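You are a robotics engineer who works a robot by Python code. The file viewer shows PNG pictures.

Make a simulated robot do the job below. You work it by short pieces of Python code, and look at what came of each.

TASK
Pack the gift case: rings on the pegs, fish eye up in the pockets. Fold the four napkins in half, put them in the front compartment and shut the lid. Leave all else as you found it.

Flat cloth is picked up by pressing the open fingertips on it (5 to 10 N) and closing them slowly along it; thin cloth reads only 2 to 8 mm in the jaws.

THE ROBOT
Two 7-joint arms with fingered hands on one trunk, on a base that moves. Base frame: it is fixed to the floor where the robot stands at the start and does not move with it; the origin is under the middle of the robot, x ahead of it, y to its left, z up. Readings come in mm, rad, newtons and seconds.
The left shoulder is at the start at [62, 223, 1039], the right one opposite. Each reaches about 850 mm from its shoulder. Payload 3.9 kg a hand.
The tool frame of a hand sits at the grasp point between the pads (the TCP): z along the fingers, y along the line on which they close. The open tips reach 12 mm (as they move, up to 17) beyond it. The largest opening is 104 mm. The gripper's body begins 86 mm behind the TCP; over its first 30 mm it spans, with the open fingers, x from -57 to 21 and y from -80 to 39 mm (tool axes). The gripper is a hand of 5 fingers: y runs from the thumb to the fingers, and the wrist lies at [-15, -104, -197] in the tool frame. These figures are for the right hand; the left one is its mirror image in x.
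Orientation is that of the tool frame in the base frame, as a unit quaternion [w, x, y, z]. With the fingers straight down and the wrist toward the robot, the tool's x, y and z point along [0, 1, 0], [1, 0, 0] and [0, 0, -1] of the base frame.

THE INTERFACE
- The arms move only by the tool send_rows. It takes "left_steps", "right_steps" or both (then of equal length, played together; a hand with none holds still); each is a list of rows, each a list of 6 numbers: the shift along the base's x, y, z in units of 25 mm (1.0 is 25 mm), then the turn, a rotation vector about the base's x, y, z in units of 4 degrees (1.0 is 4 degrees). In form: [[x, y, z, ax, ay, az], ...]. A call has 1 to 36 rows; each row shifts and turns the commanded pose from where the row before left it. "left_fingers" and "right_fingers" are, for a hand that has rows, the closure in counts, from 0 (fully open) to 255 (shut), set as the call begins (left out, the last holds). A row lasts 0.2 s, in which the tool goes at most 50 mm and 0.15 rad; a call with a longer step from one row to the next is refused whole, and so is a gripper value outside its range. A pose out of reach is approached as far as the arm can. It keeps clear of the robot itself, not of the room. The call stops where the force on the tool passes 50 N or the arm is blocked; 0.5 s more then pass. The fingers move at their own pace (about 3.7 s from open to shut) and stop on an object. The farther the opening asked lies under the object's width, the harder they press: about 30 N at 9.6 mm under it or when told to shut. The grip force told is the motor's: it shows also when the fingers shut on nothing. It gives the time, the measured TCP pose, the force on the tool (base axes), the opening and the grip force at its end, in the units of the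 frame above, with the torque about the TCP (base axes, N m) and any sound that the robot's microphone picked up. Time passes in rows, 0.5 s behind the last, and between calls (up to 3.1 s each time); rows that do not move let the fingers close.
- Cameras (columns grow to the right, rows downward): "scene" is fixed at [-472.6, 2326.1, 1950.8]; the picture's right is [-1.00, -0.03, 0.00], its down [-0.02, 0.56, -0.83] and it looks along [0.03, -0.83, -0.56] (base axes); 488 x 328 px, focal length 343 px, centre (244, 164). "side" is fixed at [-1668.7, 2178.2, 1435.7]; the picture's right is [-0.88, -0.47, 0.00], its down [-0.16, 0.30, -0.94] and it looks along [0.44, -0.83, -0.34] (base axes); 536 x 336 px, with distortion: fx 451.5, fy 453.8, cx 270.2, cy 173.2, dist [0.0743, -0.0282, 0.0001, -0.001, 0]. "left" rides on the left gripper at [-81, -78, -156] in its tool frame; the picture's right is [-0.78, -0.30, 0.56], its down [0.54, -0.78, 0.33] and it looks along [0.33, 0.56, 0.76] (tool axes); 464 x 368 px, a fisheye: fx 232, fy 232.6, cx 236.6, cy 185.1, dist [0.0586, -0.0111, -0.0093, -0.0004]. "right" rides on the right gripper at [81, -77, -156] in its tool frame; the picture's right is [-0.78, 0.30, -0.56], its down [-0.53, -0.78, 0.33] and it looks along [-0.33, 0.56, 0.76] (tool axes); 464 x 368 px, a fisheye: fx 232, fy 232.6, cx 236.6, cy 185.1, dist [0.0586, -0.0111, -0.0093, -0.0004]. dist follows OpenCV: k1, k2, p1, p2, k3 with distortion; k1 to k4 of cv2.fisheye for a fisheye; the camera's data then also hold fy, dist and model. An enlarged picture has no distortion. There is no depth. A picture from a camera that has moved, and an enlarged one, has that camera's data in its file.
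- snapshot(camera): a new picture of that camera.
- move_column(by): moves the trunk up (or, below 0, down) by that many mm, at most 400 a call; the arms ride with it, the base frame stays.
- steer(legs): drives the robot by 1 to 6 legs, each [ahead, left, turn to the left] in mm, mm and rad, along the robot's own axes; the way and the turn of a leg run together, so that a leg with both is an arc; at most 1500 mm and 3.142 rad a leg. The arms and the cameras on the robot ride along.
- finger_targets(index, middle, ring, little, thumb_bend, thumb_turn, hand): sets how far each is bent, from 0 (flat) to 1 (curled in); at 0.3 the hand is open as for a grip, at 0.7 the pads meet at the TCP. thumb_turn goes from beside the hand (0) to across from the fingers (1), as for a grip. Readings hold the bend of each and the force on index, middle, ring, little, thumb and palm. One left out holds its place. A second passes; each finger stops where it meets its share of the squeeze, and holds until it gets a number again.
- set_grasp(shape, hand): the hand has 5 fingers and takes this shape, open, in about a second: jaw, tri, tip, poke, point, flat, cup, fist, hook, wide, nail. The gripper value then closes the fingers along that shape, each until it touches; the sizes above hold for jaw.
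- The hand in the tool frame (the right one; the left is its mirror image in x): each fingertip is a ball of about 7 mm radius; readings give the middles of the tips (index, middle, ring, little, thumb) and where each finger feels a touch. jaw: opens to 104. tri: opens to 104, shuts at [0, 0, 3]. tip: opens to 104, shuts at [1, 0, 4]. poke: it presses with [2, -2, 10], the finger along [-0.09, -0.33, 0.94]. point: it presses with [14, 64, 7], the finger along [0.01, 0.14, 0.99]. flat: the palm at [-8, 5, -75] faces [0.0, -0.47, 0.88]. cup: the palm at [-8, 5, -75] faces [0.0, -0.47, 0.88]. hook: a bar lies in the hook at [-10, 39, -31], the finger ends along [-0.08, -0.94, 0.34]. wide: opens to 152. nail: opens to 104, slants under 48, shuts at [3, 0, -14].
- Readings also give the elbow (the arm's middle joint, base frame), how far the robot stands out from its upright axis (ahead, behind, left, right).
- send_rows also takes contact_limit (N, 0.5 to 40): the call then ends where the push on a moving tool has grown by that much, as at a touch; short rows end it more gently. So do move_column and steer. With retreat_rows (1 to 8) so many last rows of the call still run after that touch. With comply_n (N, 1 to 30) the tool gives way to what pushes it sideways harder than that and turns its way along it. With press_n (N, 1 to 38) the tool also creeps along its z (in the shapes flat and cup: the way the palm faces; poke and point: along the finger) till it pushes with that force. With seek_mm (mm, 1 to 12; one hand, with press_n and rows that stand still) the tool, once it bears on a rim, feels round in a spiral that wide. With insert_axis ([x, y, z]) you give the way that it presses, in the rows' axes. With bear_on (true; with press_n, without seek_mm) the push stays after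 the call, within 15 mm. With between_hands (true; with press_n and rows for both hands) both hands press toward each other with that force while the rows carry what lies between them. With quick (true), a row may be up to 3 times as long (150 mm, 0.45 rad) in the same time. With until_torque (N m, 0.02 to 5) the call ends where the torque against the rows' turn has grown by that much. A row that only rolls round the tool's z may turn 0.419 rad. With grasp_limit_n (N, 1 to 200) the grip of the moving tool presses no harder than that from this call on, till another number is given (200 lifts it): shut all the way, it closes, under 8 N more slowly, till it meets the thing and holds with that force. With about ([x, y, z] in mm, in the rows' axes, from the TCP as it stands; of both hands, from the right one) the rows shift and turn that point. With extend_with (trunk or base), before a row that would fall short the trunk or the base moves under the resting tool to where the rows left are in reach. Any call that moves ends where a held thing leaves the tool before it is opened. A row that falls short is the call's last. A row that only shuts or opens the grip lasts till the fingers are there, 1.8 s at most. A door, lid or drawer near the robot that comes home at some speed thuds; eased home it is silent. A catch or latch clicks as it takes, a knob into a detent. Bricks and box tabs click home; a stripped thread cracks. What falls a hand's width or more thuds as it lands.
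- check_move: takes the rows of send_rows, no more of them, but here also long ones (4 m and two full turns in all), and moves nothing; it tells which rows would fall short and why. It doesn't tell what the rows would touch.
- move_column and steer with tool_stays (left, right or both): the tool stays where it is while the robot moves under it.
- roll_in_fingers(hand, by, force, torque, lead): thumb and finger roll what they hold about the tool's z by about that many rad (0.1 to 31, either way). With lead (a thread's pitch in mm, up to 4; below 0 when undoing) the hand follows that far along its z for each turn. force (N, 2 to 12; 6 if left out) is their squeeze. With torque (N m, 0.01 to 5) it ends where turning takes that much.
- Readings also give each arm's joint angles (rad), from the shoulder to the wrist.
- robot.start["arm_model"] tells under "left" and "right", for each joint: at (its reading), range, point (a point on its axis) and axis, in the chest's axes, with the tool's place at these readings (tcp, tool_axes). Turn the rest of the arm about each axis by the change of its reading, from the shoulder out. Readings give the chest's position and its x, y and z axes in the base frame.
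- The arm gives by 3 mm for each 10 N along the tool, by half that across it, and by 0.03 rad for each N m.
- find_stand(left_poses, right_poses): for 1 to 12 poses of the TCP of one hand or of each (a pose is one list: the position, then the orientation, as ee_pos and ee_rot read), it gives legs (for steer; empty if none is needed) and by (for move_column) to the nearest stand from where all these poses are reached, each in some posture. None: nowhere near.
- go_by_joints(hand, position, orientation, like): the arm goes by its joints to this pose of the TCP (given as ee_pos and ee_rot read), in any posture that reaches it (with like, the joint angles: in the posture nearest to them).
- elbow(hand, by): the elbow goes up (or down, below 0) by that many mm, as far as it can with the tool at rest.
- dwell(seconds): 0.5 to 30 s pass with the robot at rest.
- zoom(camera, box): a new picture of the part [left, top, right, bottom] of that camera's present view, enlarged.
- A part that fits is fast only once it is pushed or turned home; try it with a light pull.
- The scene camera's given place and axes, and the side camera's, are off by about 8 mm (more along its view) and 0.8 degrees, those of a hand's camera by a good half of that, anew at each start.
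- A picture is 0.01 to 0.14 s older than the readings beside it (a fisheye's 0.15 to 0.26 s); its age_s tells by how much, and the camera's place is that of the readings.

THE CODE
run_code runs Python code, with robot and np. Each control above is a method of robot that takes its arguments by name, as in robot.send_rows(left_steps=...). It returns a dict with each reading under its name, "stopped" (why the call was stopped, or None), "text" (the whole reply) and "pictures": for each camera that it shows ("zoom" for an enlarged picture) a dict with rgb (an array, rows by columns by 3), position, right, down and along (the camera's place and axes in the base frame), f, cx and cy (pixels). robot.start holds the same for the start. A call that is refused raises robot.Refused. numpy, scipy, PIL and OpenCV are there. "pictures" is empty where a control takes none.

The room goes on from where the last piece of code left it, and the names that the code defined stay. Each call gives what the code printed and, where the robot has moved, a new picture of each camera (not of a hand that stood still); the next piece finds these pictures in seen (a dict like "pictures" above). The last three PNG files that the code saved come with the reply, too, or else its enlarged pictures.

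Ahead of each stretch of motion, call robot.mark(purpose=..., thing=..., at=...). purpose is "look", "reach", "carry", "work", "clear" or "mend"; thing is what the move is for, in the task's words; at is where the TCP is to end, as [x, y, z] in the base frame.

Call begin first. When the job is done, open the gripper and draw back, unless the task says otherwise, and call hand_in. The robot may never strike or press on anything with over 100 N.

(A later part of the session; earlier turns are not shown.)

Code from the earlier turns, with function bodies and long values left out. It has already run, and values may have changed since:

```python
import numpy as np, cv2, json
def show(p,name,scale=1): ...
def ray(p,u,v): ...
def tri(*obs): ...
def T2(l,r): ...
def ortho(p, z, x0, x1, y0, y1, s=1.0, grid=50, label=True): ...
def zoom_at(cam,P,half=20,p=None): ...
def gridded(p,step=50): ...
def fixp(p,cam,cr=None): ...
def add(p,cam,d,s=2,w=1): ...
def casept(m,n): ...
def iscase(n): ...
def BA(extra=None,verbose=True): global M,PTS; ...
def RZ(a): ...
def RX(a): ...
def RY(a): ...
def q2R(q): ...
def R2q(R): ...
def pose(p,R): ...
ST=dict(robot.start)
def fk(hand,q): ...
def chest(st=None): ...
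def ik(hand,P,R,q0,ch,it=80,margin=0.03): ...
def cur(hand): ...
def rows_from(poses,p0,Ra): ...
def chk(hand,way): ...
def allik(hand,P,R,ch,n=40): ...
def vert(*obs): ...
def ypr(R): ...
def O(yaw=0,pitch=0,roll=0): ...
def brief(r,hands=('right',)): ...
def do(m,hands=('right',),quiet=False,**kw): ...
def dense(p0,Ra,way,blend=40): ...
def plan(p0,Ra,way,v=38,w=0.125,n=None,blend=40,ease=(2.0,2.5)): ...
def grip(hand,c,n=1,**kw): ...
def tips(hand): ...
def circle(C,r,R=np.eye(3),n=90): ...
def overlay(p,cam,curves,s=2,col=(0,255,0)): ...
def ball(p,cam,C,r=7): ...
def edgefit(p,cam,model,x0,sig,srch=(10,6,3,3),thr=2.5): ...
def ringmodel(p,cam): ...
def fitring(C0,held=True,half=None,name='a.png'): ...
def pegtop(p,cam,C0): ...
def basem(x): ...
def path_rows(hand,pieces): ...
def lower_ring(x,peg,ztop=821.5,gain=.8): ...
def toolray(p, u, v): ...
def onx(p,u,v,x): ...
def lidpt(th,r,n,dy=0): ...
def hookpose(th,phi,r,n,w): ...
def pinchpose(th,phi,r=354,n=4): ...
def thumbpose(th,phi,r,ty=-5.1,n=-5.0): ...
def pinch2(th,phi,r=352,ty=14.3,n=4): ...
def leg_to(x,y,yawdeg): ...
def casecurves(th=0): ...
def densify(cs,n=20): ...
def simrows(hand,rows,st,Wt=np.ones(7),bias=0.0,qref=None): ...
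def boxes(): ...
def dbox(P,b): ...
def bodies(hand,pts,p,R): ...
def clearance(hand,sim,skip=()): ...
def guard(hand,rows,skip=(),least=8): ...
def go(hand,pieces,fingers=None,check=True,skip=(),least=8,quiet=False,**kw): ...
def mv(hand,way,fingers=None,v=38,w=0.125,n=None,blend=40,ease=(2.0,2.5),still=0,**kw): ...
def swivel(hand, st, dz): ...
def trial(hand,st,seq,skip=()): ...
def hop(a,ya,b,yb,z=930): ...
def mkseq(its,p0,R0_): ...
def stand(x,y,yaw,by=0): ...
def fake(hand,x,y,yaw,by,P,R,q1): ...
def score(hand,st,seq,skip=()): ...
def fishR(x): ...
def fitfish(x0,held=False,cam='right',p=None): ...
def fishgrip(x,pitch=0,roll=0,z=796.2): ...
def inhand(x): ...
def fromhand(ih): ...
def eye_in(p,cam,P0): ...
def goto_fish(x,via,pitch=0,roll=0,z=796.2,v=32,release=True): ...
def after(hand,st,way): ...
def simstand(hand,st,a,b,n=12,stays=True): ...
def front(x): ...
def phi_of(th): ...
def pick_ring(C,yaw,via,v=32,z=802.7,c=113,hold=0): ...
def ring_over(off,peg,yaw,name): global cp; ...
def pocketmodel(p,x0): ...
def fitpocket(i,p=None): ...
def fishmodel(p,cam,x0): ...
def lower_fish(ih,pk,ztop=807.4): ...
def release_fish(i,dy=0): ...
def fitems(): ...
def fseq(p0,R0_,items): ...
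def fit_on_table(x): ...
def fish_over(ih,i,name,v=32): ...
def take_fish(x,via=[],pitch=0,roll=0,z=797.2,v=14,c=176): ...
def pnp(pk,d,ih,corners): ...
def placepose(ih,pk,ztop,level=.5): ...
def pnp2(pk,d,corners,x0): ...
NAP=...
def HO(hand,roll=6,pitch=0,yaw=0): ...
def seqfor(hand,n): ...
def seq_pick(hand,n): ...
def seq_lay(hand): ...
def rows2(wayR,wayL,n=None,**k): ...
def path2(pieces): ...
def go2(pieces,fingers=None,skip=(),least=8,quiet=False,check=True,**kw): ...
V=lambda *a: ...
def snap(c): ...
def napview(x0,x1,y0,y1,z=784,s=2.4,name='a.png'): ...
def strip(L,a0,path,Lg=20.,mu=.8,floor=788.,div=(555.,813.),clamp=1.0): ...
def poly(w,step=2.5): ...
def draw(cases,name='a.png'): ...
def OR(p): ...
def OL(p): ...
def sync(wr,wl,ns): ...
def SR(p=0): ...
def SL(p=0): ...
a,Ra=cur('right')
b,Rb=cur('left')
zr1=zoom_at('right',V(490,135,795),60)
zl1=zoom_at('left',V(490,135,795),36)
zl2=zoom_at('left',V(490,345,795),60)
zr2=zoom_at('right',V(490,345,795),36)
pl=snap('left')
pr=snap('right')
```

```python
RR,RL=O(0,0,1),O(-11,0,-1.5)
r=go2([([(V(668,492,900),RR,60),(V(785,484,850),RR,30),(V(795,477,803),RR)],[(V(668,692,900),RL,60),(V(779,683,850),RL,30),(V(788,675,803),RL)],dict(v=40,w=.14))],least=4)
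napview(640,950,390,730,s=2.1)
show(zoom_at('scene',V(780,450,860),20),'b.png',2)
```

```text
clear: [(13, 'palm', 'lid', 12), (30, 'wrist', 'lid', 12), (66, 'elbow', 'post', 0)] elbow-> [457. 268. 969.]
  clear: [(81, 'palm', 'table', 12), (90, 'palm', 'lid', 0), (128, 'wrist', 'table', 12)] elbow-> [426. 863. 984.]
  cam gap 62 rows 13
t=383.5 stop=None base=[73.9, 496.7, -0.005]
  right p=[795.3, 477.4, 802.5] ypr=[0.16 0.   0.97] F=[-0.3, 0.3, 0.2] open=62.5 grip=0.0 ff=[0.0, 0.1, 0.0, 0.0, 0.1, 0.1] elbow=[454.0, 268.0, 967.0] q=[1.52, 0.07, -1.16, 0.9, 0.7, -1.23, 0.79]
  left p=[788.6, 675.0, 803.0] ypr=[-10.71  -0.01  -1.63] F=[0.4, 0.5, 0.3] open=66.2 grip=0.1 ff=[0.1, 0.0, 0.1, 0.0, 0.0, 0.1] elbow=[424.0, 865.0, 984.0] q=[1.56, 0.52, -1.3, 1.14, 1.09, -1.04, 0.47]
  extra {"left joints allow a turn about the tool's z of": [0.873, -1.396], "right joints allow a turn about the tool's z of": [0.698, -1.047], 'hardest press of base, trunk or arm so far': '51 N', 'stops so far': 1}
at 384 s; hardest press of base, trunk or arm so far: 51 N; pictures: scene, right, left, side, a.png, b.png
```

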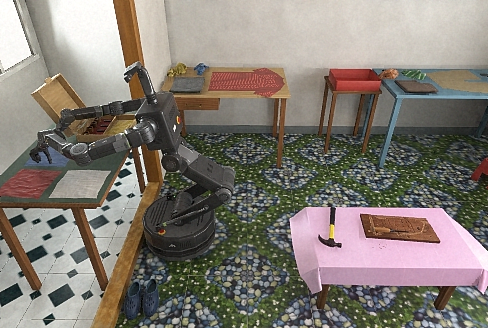

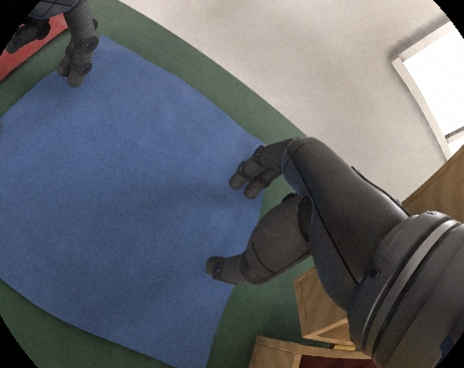

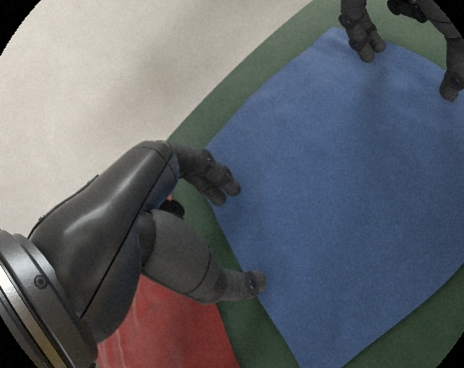

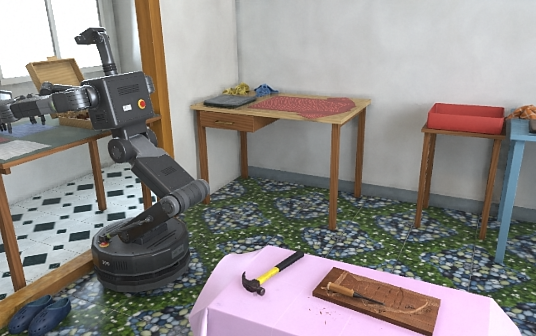

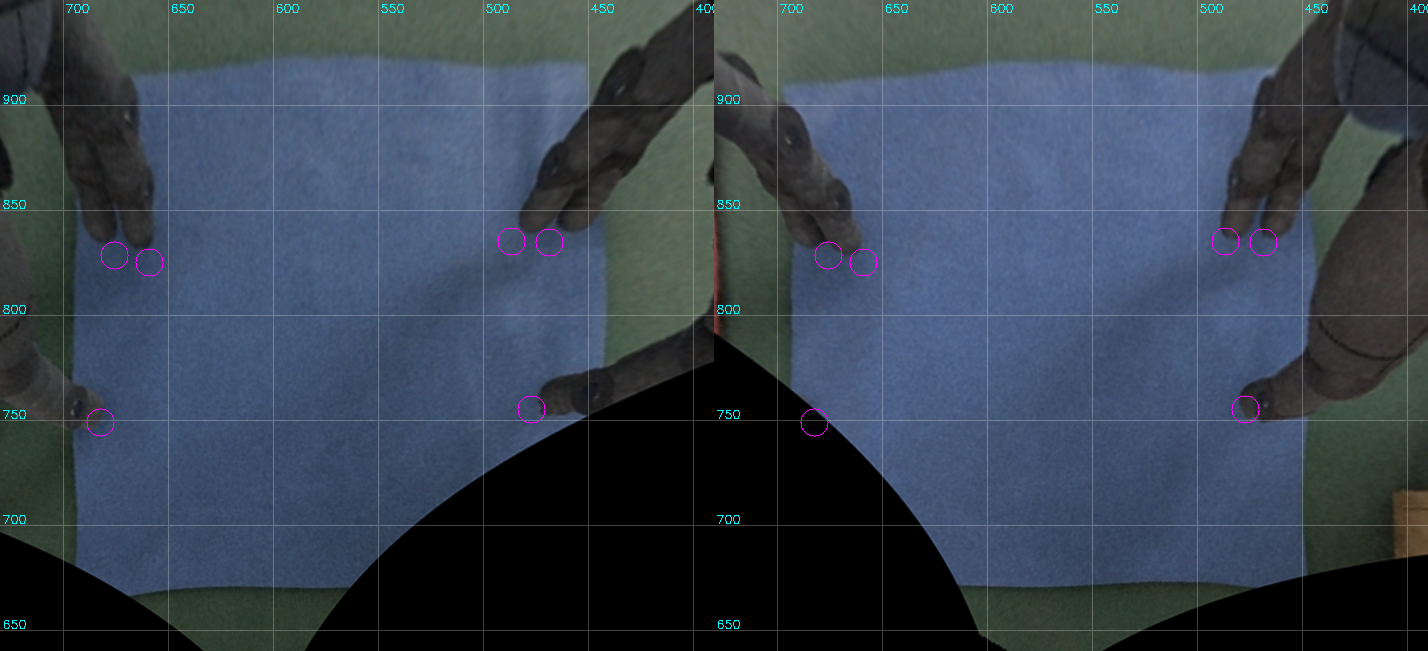

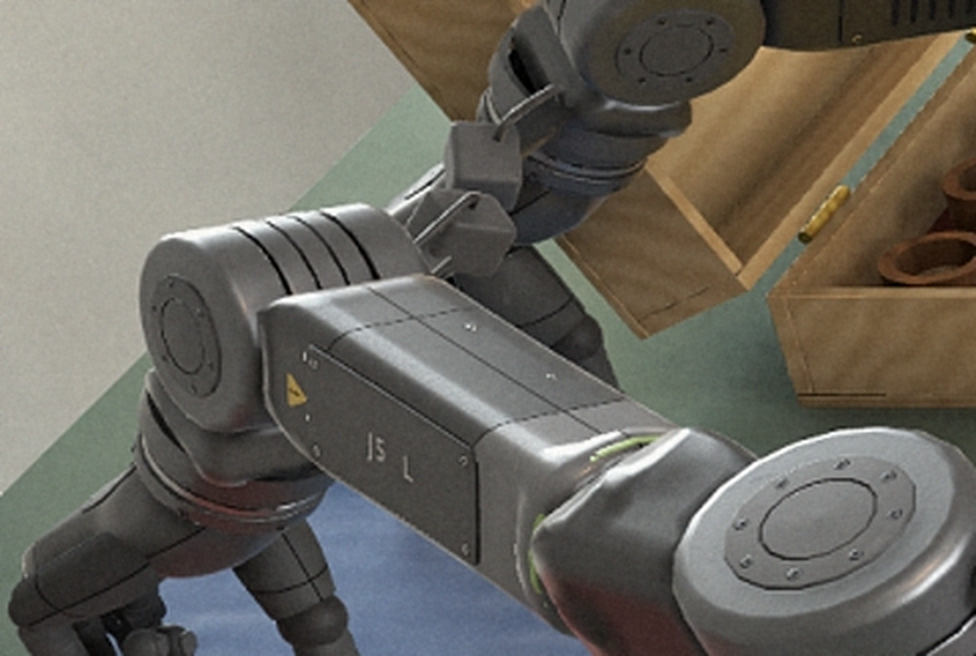

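```python
def press2(pR,pL,N=8):
    return go2([([(V(*pR,795.5),RR)],[(V(*pL,795),RL)],dict(n=2,ease=(1,1.5))),('hold',4)],press_n=N,insert_axis=[0,0,-1],check=False,quiet=True)
def fstate():
    for h in('right','left'):
        t=np.array(ST[h+'_fingertips']); print(' ',h,'p',ST[h+'_ee_pos'],'F',ST[h+'_force'],'meanF',ST.get(h+'_mean force'),'open',ST[h+'_opening'],'grip',ST[h+'_finger_force'],'tips',t[[0,1,4]].round(1).tolist())
def close2(c,N=8,n=4,dz=0):
    a,Ra=cur('right'); b,Rb=cur('left')
    try: go2([([(a-[0,0,dz],Ra)],[(b-[0,0,dz],Rb)],dict(n=n,ease=(0,0)))] if dz else [('hold',n)],fingers=c,press_n=N,insert_axis=[0,0,-1],check=False,quiet=True)
    except RuntimeError as e: print(e)
    fstate()
press2((794.5,477),(788,674)); fstate()
close2(172,N=8,n=5,dz=1.5)
napview(640,950,390,730,s=2.1)
```

```text
right p [795.1, 476.4, 791.9] F [-0.4, -0.4, 10.1] meanF [-0.11, 0.31, 9.05] open 63.5 grip 0.2 tips [[9.0, 39.6, 4.3], [-8.6, 38.2, 2.1], [-0.4, -40.5, 3.0]]
  left p [789.2, 674.0, 791.3] F [0.9, 0.9, 9.1] meanF [0.59, 1.0, 8.6] open 62.8 grip 0.6 tips [[-9.5, 34.6, 4.6], [8.6, 38.3, 4.0], [-0.2, -41.3, 2.5]]
  right p [796.5, 475.8, 791.6] F [2.8, -0.9, 8.7] meanF [-0.11, 0.31, 9.05] open 10.0 grip 0.5 tips [[7.8, 5.7, 4.1], [-9.9, 10.7, 3.7], [0.7, -11.2, 2.1]]
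  left p [790.2, 674.2, 791.2] F [4.2, 1.7, 9.6] meanF [0.59, 1.0, 8.6] open 11.0 grip 0.8 tips [[-8.4, 13.6, 3.7], [9.2, 11.3, 3.0], [-0.1, -11.3, 1.7]]
at 388 s; hardest press of base, trunk or arm so far: 51 N; pictures: scene, right, left, side, a.png
```

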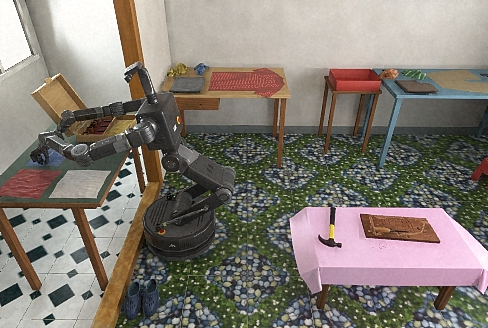

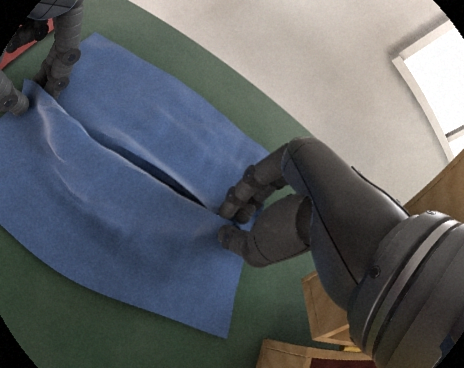

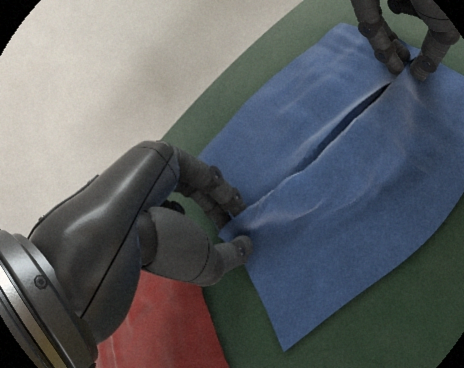

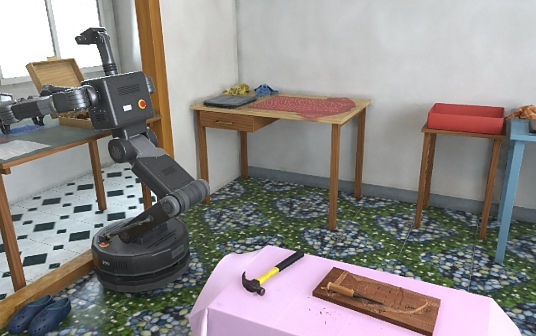

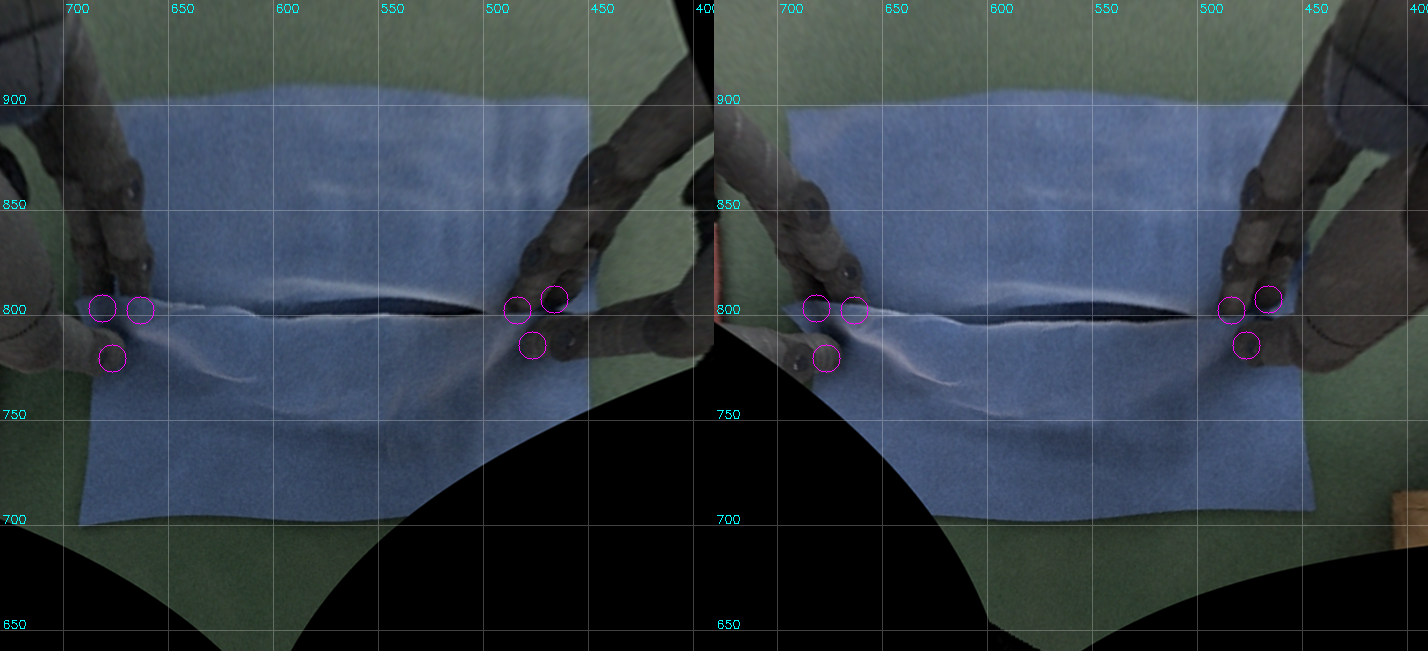

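```python
close2(255,N=6,n=2)
robot.mark(purpose='work',thing='blue napkin',at=[740.,488.,965.])
try:
    r=go2([([(V(795,481,850),RR,30),(V(790,487,910),RR,30),(V(745,489,965),RR)],[(V(789,678,850),RL,30),(V(785,685,910),RL,30),(V(742,687,965),RL)],dict(v=24,ease=(4,2.5)))],least=4)
except RuntimeError as e: print(e)
fstate()
zs=zoom_at('side',V(745,600,900),26); zc=zoom_at('scene',V(745,620,900),26)
show(zs,'c.png',2); show(zc,'b.png',2)
```

```text
right p [795.4, 476.9, 792.4] F [0.9, 0.9, 6.2] meanF [1.72, 0.9, 6.39] open 1.0 grip 30.5 tips [[9.3, 3.1, 4.1], [-9.6, 6.1, 2.0], [-0.7, -2.9, -0.2]]
  left p [788.7, 673.2, 790.3] F [1.9, -0.5, 5.2] meanF [2.52, -0.66, 4.78] open 3.2 grip 29.7 tips [[-15.5, 6.1, 2.8], [10.1, 4.1, 1.8], [-1.9, -1.4, 0.1]]
  clear: [(14, 'palm', 'lid', 0), (28, 'wrist', 'lid', 0), (61, 'elbow', 'case', 0)] elbow-> [ 463.  258. 1039.]
  clear: [(71, 'palm', 'table', 0), (117, 'wrist', 'table', 0), (127, 'elbow', 'table', 0)] elbow-> [ 415.  893. 1053.]
  cam gap 62 rows 12
t=392.6 stop=None base=[73.9, 496.7, -0.005]
  right p=[744.0, 488.4, 961.5] ypr=[-0.4  -0.49  0.81] F=[-0.2, 0.7, 0.1] open=0.0 grip=29.8 ff=[0.1, 0.0, 0.0, 0.1, 0.0, 0.1] elbow=[461.0, 257.0, 1037.0] q=[1.73, 0.1, -1.06, 1.12, 0.8, -1.59, 0.84]
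  left p=[741.8, 688.2, 961.0] ypr=[-11.13  -0.59  -1.44] F=[0.8, -0.1, -0.1] open=0.0 grip=30.6 ff=[0.1, 0.0, 0.0, 0.1, 0.0, 0.0] elbow=[413.0, 893.0, 1052.0] q=[1.78, 0.61, -1.2, 1.32, 1.21, -1.37, 0.49]
  extra {"left joints allow a turn about the tool's z of": [1.222, -1.745], "right joints allow a turn about the tool's z of": [0.873, -1.396], 'hardest press of base, trunk or arm so far': '51 N', 'stops so far': 1}
  right p [744.0, 488.4, 961.5] F [-0.2, 0.7, 0.1] meanF [1.72, 0.9, 6.39] open 0.0 grip 29.8 tips [[8.6, 1.5, 4.1], [-8.8, 5.0, 3.7], [0.5, -1.7, 1.4]]
  left p [741.8, 688.2, 961.0] F [0.8, -0.1, -0.1] meanF [2.52, -0.66, 4.78] open 0.0 grip 30.6 tips [[-10.2, 7.9, 3.7], [9.2, 2.5, 2.1], [0.2, -0.8, -0.1]]
at 393 s; hardest press of base, trunk or arm so far: 51 N; pictures: scene, right, left, side, c.png, b.png
```

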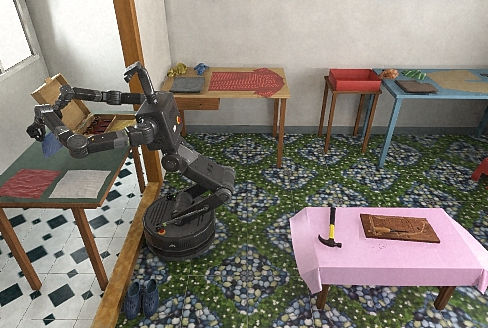

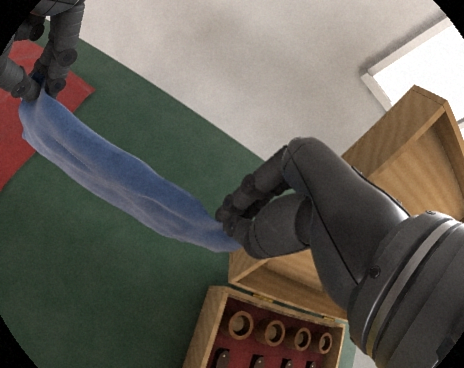

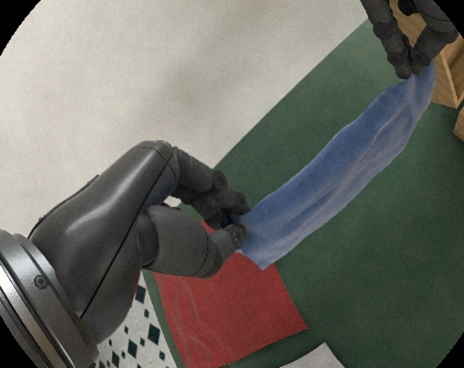

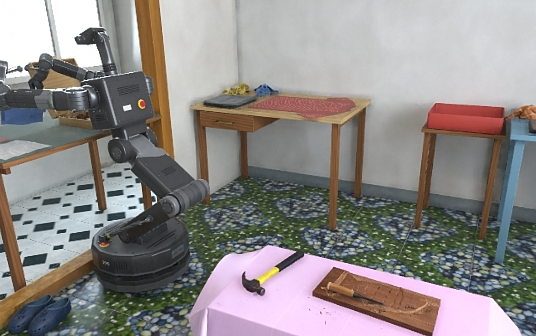

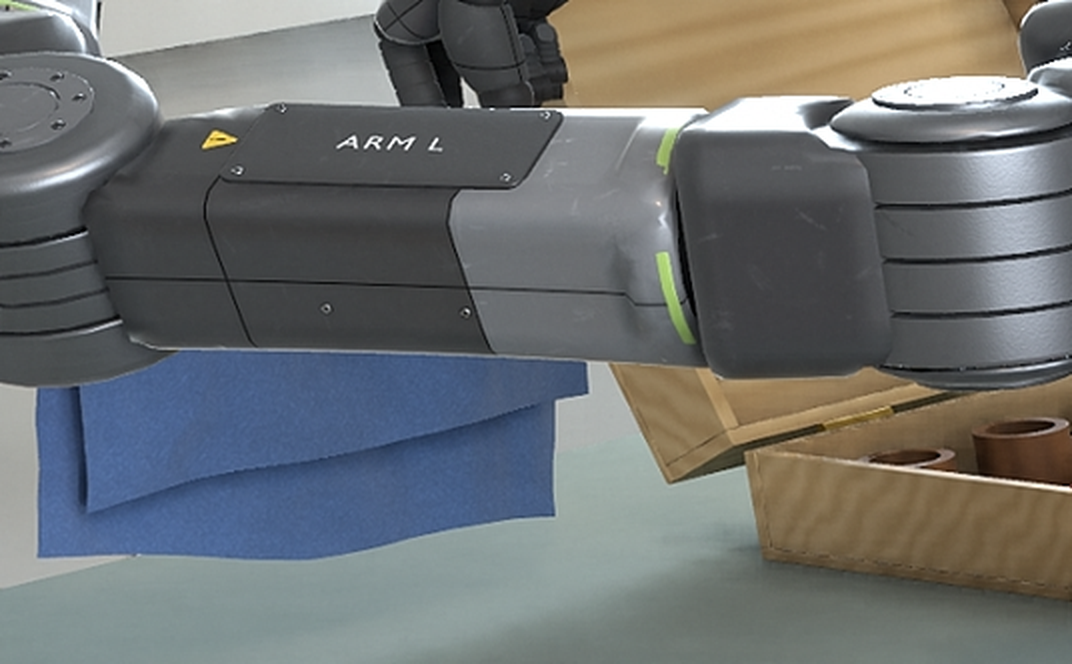

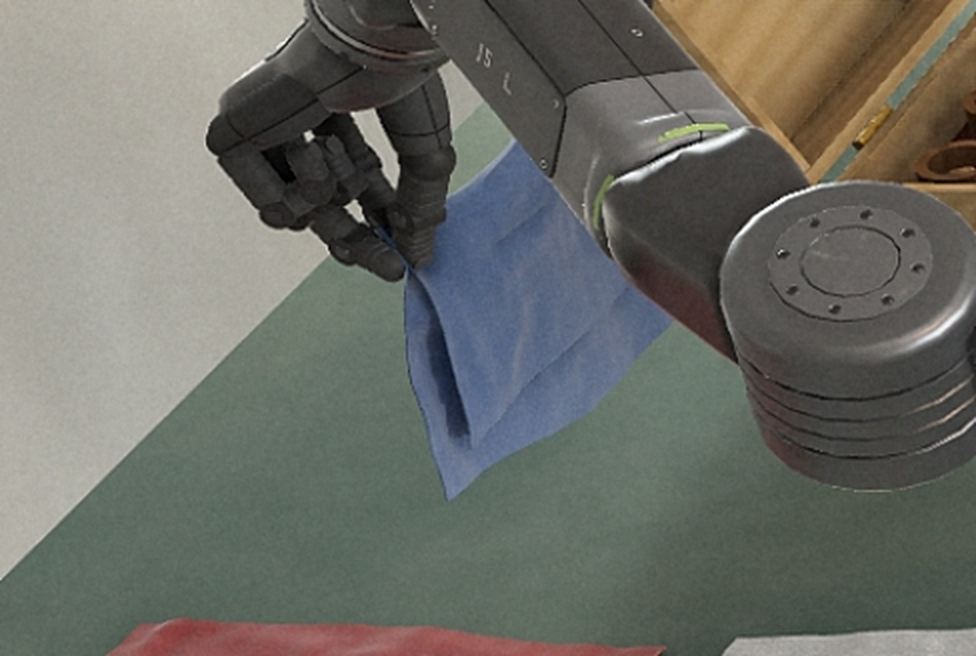

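```python
def onx(p,u,v,x):
    o,d=ray(p,u,v); return o+d*(x-o[0])/d[0]
S_,C_=fixp(zs,'side'),fixp(zc,'scene')
for nm,a,b in [('nearL',(88,514),(472,449)),('farL',(39,558),(450,500))]:
    print(nm,tri((S_,a[0]/2,a[1]/2),(C_,b[0]/2,b[1]/2)))
for x in (738,748,758): print(x,'nearR',onx(S_,588/2,393/2,x),'farR',onx(S_,554/2,516/2,x),'midfar',onx(S_,300/2,558/2,x),'midnear',onx(S_,300/2,461/2,x))
show(zoom_at('left',V(745,488,940),40),'b.png',2); show(zoom_at('right',V(745,688,940),40),'c.png',2)
```

```text
nearL (array([736.05, 710.74, 866.11]), [0.1, 0.1])
farL (array([739.21, 733.31, 852.15]), [0.4, 0.4])
738 nearR [738.   465.14 869.2 ] farR [738.   493.58 817.53] midfar [738.   619.22 826.15] midnear [738.   610.3  867.87]
748 nearR [748.   458.02 866.84] farR [748.   486.57 814.97] midfar [748.   612.74 823.62] midnear [748.   603.78 865.51]
758 nearR [758.   450.9  864.49] farR [758.   479.57 812.4 ] midfar [758.   606.25 821.08] midnear [758.   597.26 863.15]
at 393 s; hardest press of base, trunk or arm so far: 51 N; pictures: b.png, c.png
```

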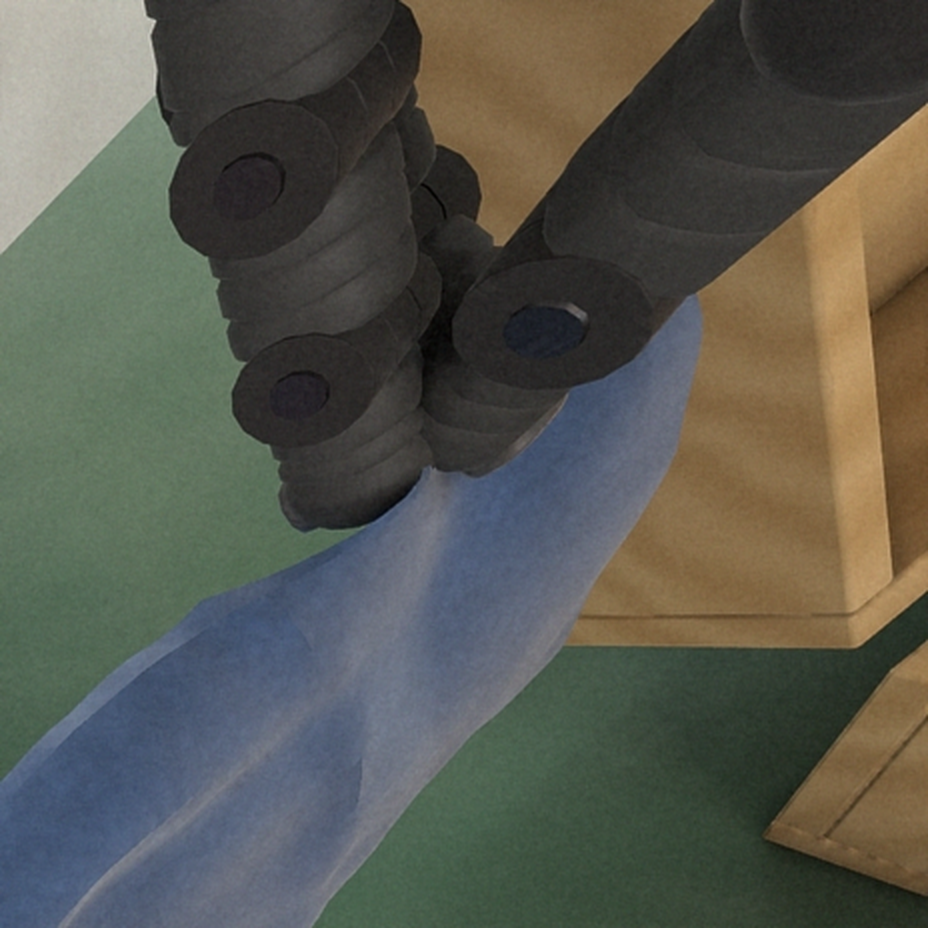

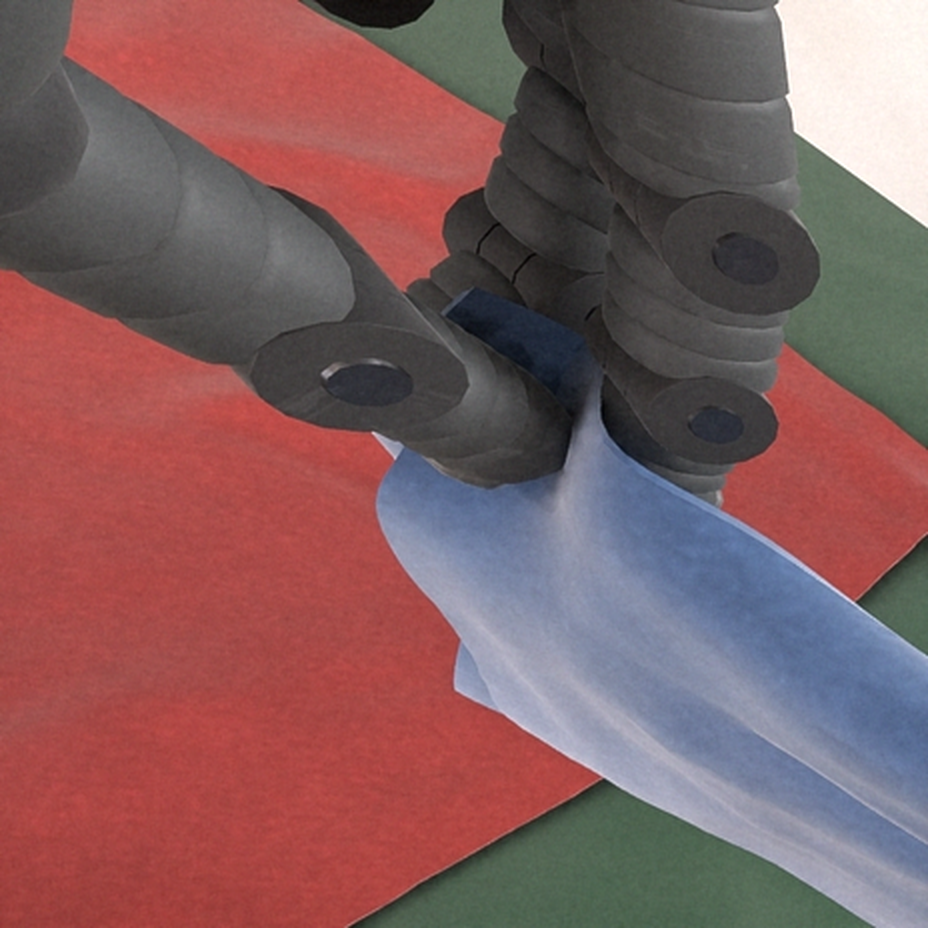

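```python
def simF(way,Ll,Ls,Lg):
    pa=poly([(950-x,z-6,-p) for x,z,p in way])
    return [strip(Ll,-8,pa,Lg,div=(555,830.6),floor=789),strip(Ls,8,pa,Lg,div=(555,830.6),floor=789)]
WL=[(407,925,18),(414,893,18),(411,882,18),(432,869,14),(488,813,-8)]
WR=[(412,955,18),(420,923,18),(414,880,18),(436,867,14),(491,813,-8)]
WM=[tuple((np.array(a)+b)/2) for a,b in zip(WL,WR)]
cases=[]
for Lg in (18,26): cases+=[simF(WL,103,89,Lg),simF(WM,128,88,Lg),simF(WR,140,87,Lg)]
draw(cases)
```

```text
at 393 s; hardest press of base, trunk or arm so far: 51 N; pictures: a.png
```

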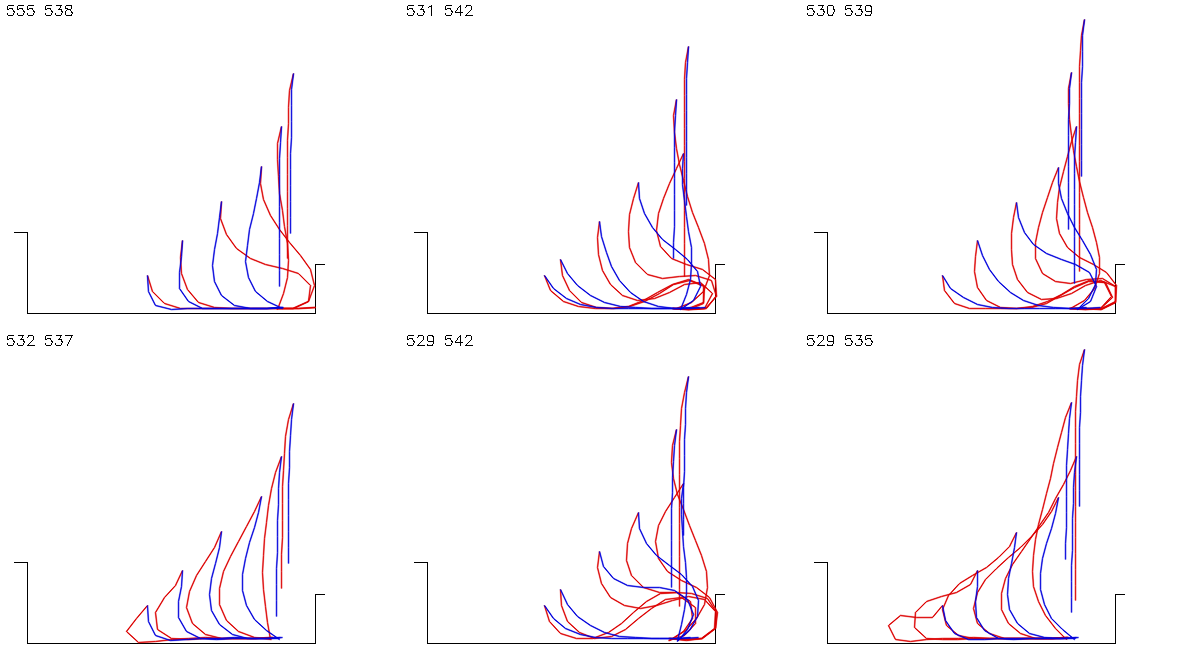

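```python
WL=[(403,915,0),(424,893,0),(420,885,0),(446,871,0),(497,813,-10)]
WR=[(403,944,0),(441,922,0),(412,887,0),(442,872,0),(496,813,-10)]
WM=[tuple((np.array(a)+b)/2) for a,b in zip(WL,WR)]
cases=[]
for Lg,d in ((18,0),(26,0),(22,5)): cases+=[simF(WL,103+d,89+d,Lg),simF(WM,128+d,88+d,Lg),simF(WR,140+d,87+d,Lg)]
draw(cases)
```

```text
at 393 s; hardest press of base, trunk or arm so far: 51 N; pictures: a.png
```

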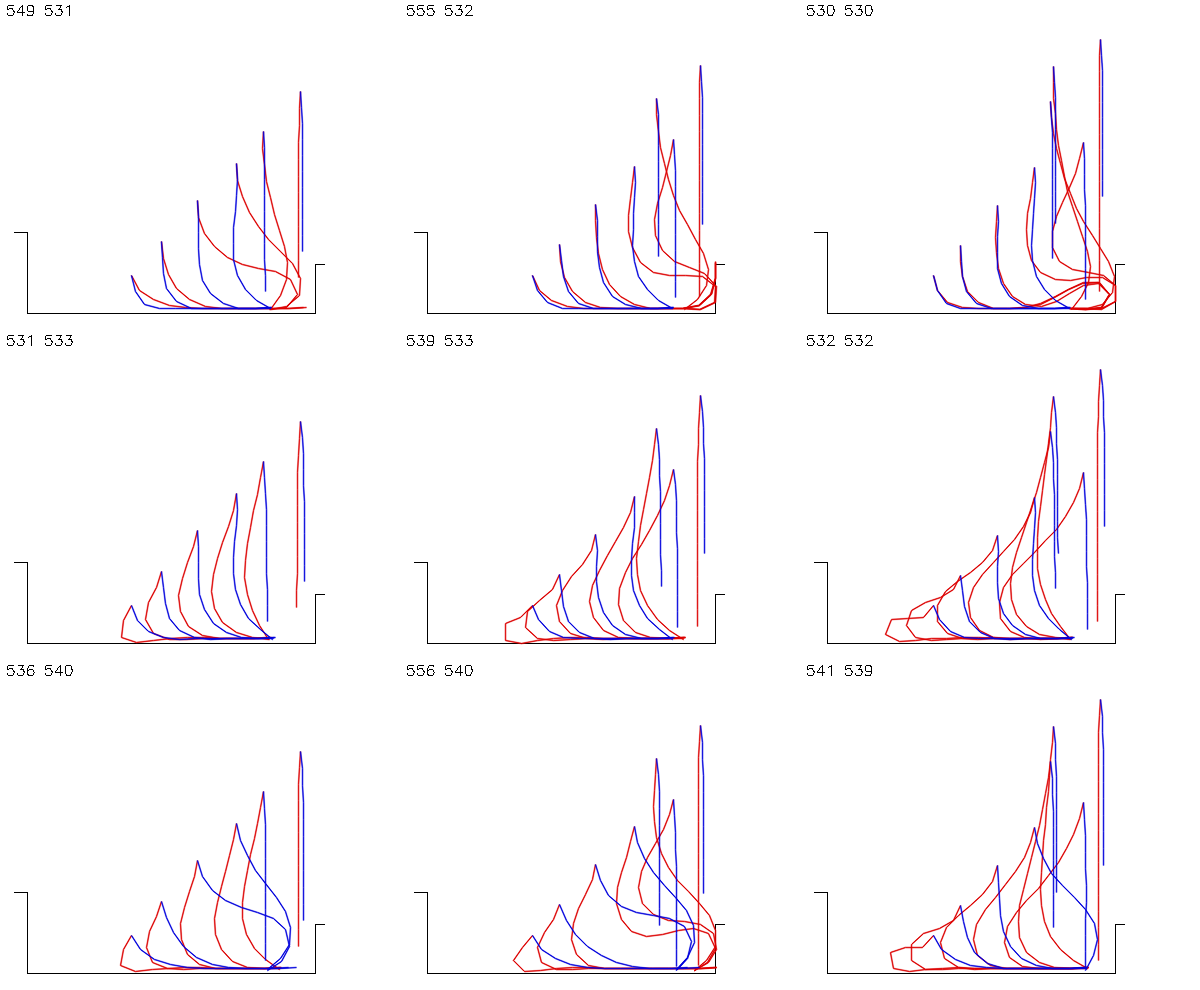

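```python
robot.mark(purpose='carry',thing='blue napkin',at=[496.,140.,813.])
try:
    r=go2([([(V(680,470,1010),O(3,0,1))],[(V(677,667,985),O(-8,0,-1.5))],dict(v=30,ease=(2,2.5)))],quiet=True)
    r=do('steer',hands=('right','left'),legs=[leg_to(-115,385,0)])
except RuntimeError as e: print(e)
fstate()
pl=snap('left'); pr=snap('right')
show(np.hstack([ortho(fixp(pl,'left'),830.6,360,600,60,420,2,20),ortho(fixp(pr,'right'),830.6,360,600,60,420,2,20)]),'a.png')
```

```text
clear: [(54, 'palm', 'lid', 0), (136, 'elbow', 'case', 0), (136, 'wrist', 'lid', 0)] elbow-> [ 460.  218. 1045.]
  clear: [(201, 'elbow', 'table', 0), (209, 'upper', 'table', 0), (223, 'fore', 'table', 0)] elbow-> [ 400.  915. 1059.]
  cam gap 61 rows 5
t=396.9 stop=None base=[-114.4, 389.0, -0.001]
  right p=[494.2, 359.0, 1009.4] ypr=[3.32 0.1  0.73] F=[-0.3, 0.5, 0.1] open=0.0 grip=30.4 ff=[0.0, 0.0, 0.1, 0.1, 0.1, 0.0] elbow=[269.0, 99.0, 1058.0] q=[1.79, 0.24, -1.05, 1.43, 0.95, -1.73, 0.92]
  left p=[489.7, 555.9, 984.0] ypr=[-7.86  0.18 -1.37] F=[0.6, 0.2, -0.2] open=0.0 grip=30.4 ff=[0.0, 0.1, 0.1, 0.0, 0.0, 0.0] elbow=[209.0, 804.0, 1062.0] q=[1.83, 0.7, -1.2, 1.63, 1.21, -1.49, 0.75]
  extra {'hardest press of base, trunk or arm so far': '51 N', 'stops so far': 1}
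  right p [494.2, 359.0, 1009.4] F [-0.3, 0.5, 0.1] meanF [1.72, 0.9, 6.39] open 0.0 grip 30.4 tips [[8.6, 1.5, 4.1], [-8.8, 5.0, 3.7], [0.5, -1.7, 1.4]]
  left p [489.7, 555.9, 984.0] F [0.6, 0.2, -0.2] meanF [2.52, -0.66, 4.78] open 0.0 grip 30.4 tips [[-10.2, 7.9, 3.7], [9.2, 2.5, 2.1], [0.2, -0.8, -0.1]]
at 397 s; hardest press of base, trunk or arm so far: 51 N; pictures: scene, right, left, side, a.png
```

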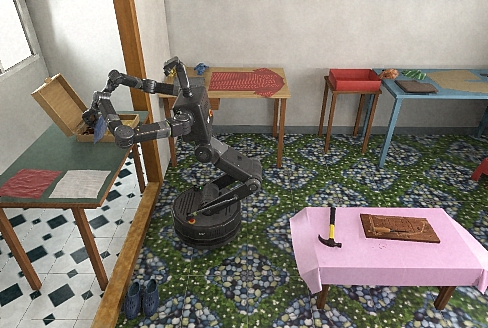

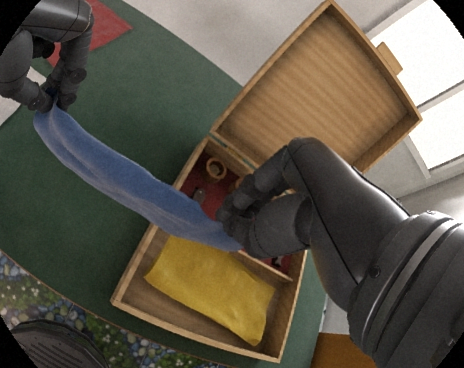

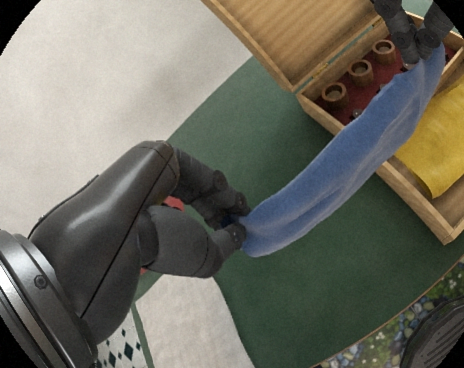

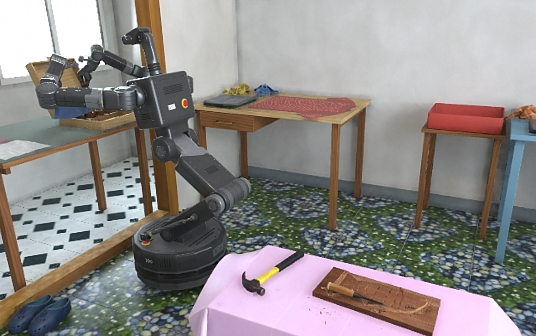

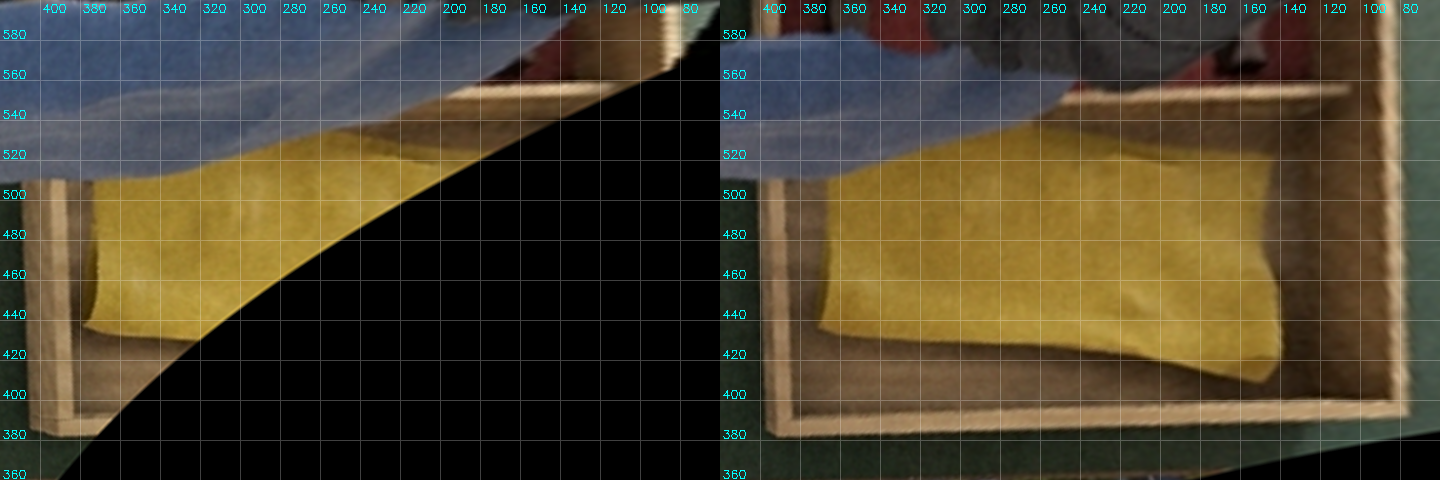

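```python
RR,RL=O(4,0,1),O(-8,0,-1.5)
try:
    r=go2([([(V(418,140,1005),RR,45),(V(413,136,953),RR)],[(V(412,337,978),RL,45),(V(406,333,924),RL)],dict(v=30,ease=(3,4)))])
except RuntimeError as e: print(e)
show(zoom_at('right',V(410,230,830),110),'a.png',2); show(zoom_at('left',V(410,240,830),110),'b.png',2)
zs=zoom_at('side',V(420,240,860),24); show(zs,'c.png',2)
```

```text
clear: [(98, 'elbow', 'post', 5), (110, 'upper', 'post', 5), (120, 'fore', 'post', 5)] elbow-> [150. -96. 997.]
  clear: [(151, 'palm', 'case', 12), (202, 'palm', 'table', 12), (202, 'wrist', 'case', 12)] elbow-> [ 274.  662. 1055.]
  cam gap 63 rows 13
t=402.4 stop=None base=[-114.3, 389.0, -0.001]
  right p=[412.2, 135.4, 953.7] ypr=[3.81 0.03 0.97] F=[-0.2, 0.5, 0.5] open=0.0 grip=29.5 ff=[0.0, 0.0, 0.1, 0.1, 0.0, 0.1] elbow=[148.0, -95.0, 997.0] q=[1.49, 0.94, -0.84, 1.98, 1.13, -1.66, 0.78]
  left p=[405.7, 332.8, 924.7] ypr=[-7.86  0.34 -1.36] F=[0.6, 0.0, 0.2] open=0.0 grip=29.7 ff=[0.0, 0.1, 0.0, 0.0, 0.1, 0.0] elbow=[270.0, 662.0, 1056.0] q=[1.8, 0.23, -1.35, 1.74, 1.02, -1.62, 1.32]
  extra {"left joints allow a turn about the tool's z of": [2.618, -1.745], "right joints allow a turn about the tool's z of": [2.618, -3.142], 'hardest press of base, trunk or arm so far': '51 N', 'stops so far': 1}
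at 403 s; hardest press of base, trunk or arm so far: 51 N; pictures: scene, right, left, side, a.png, b.png, c.png
```

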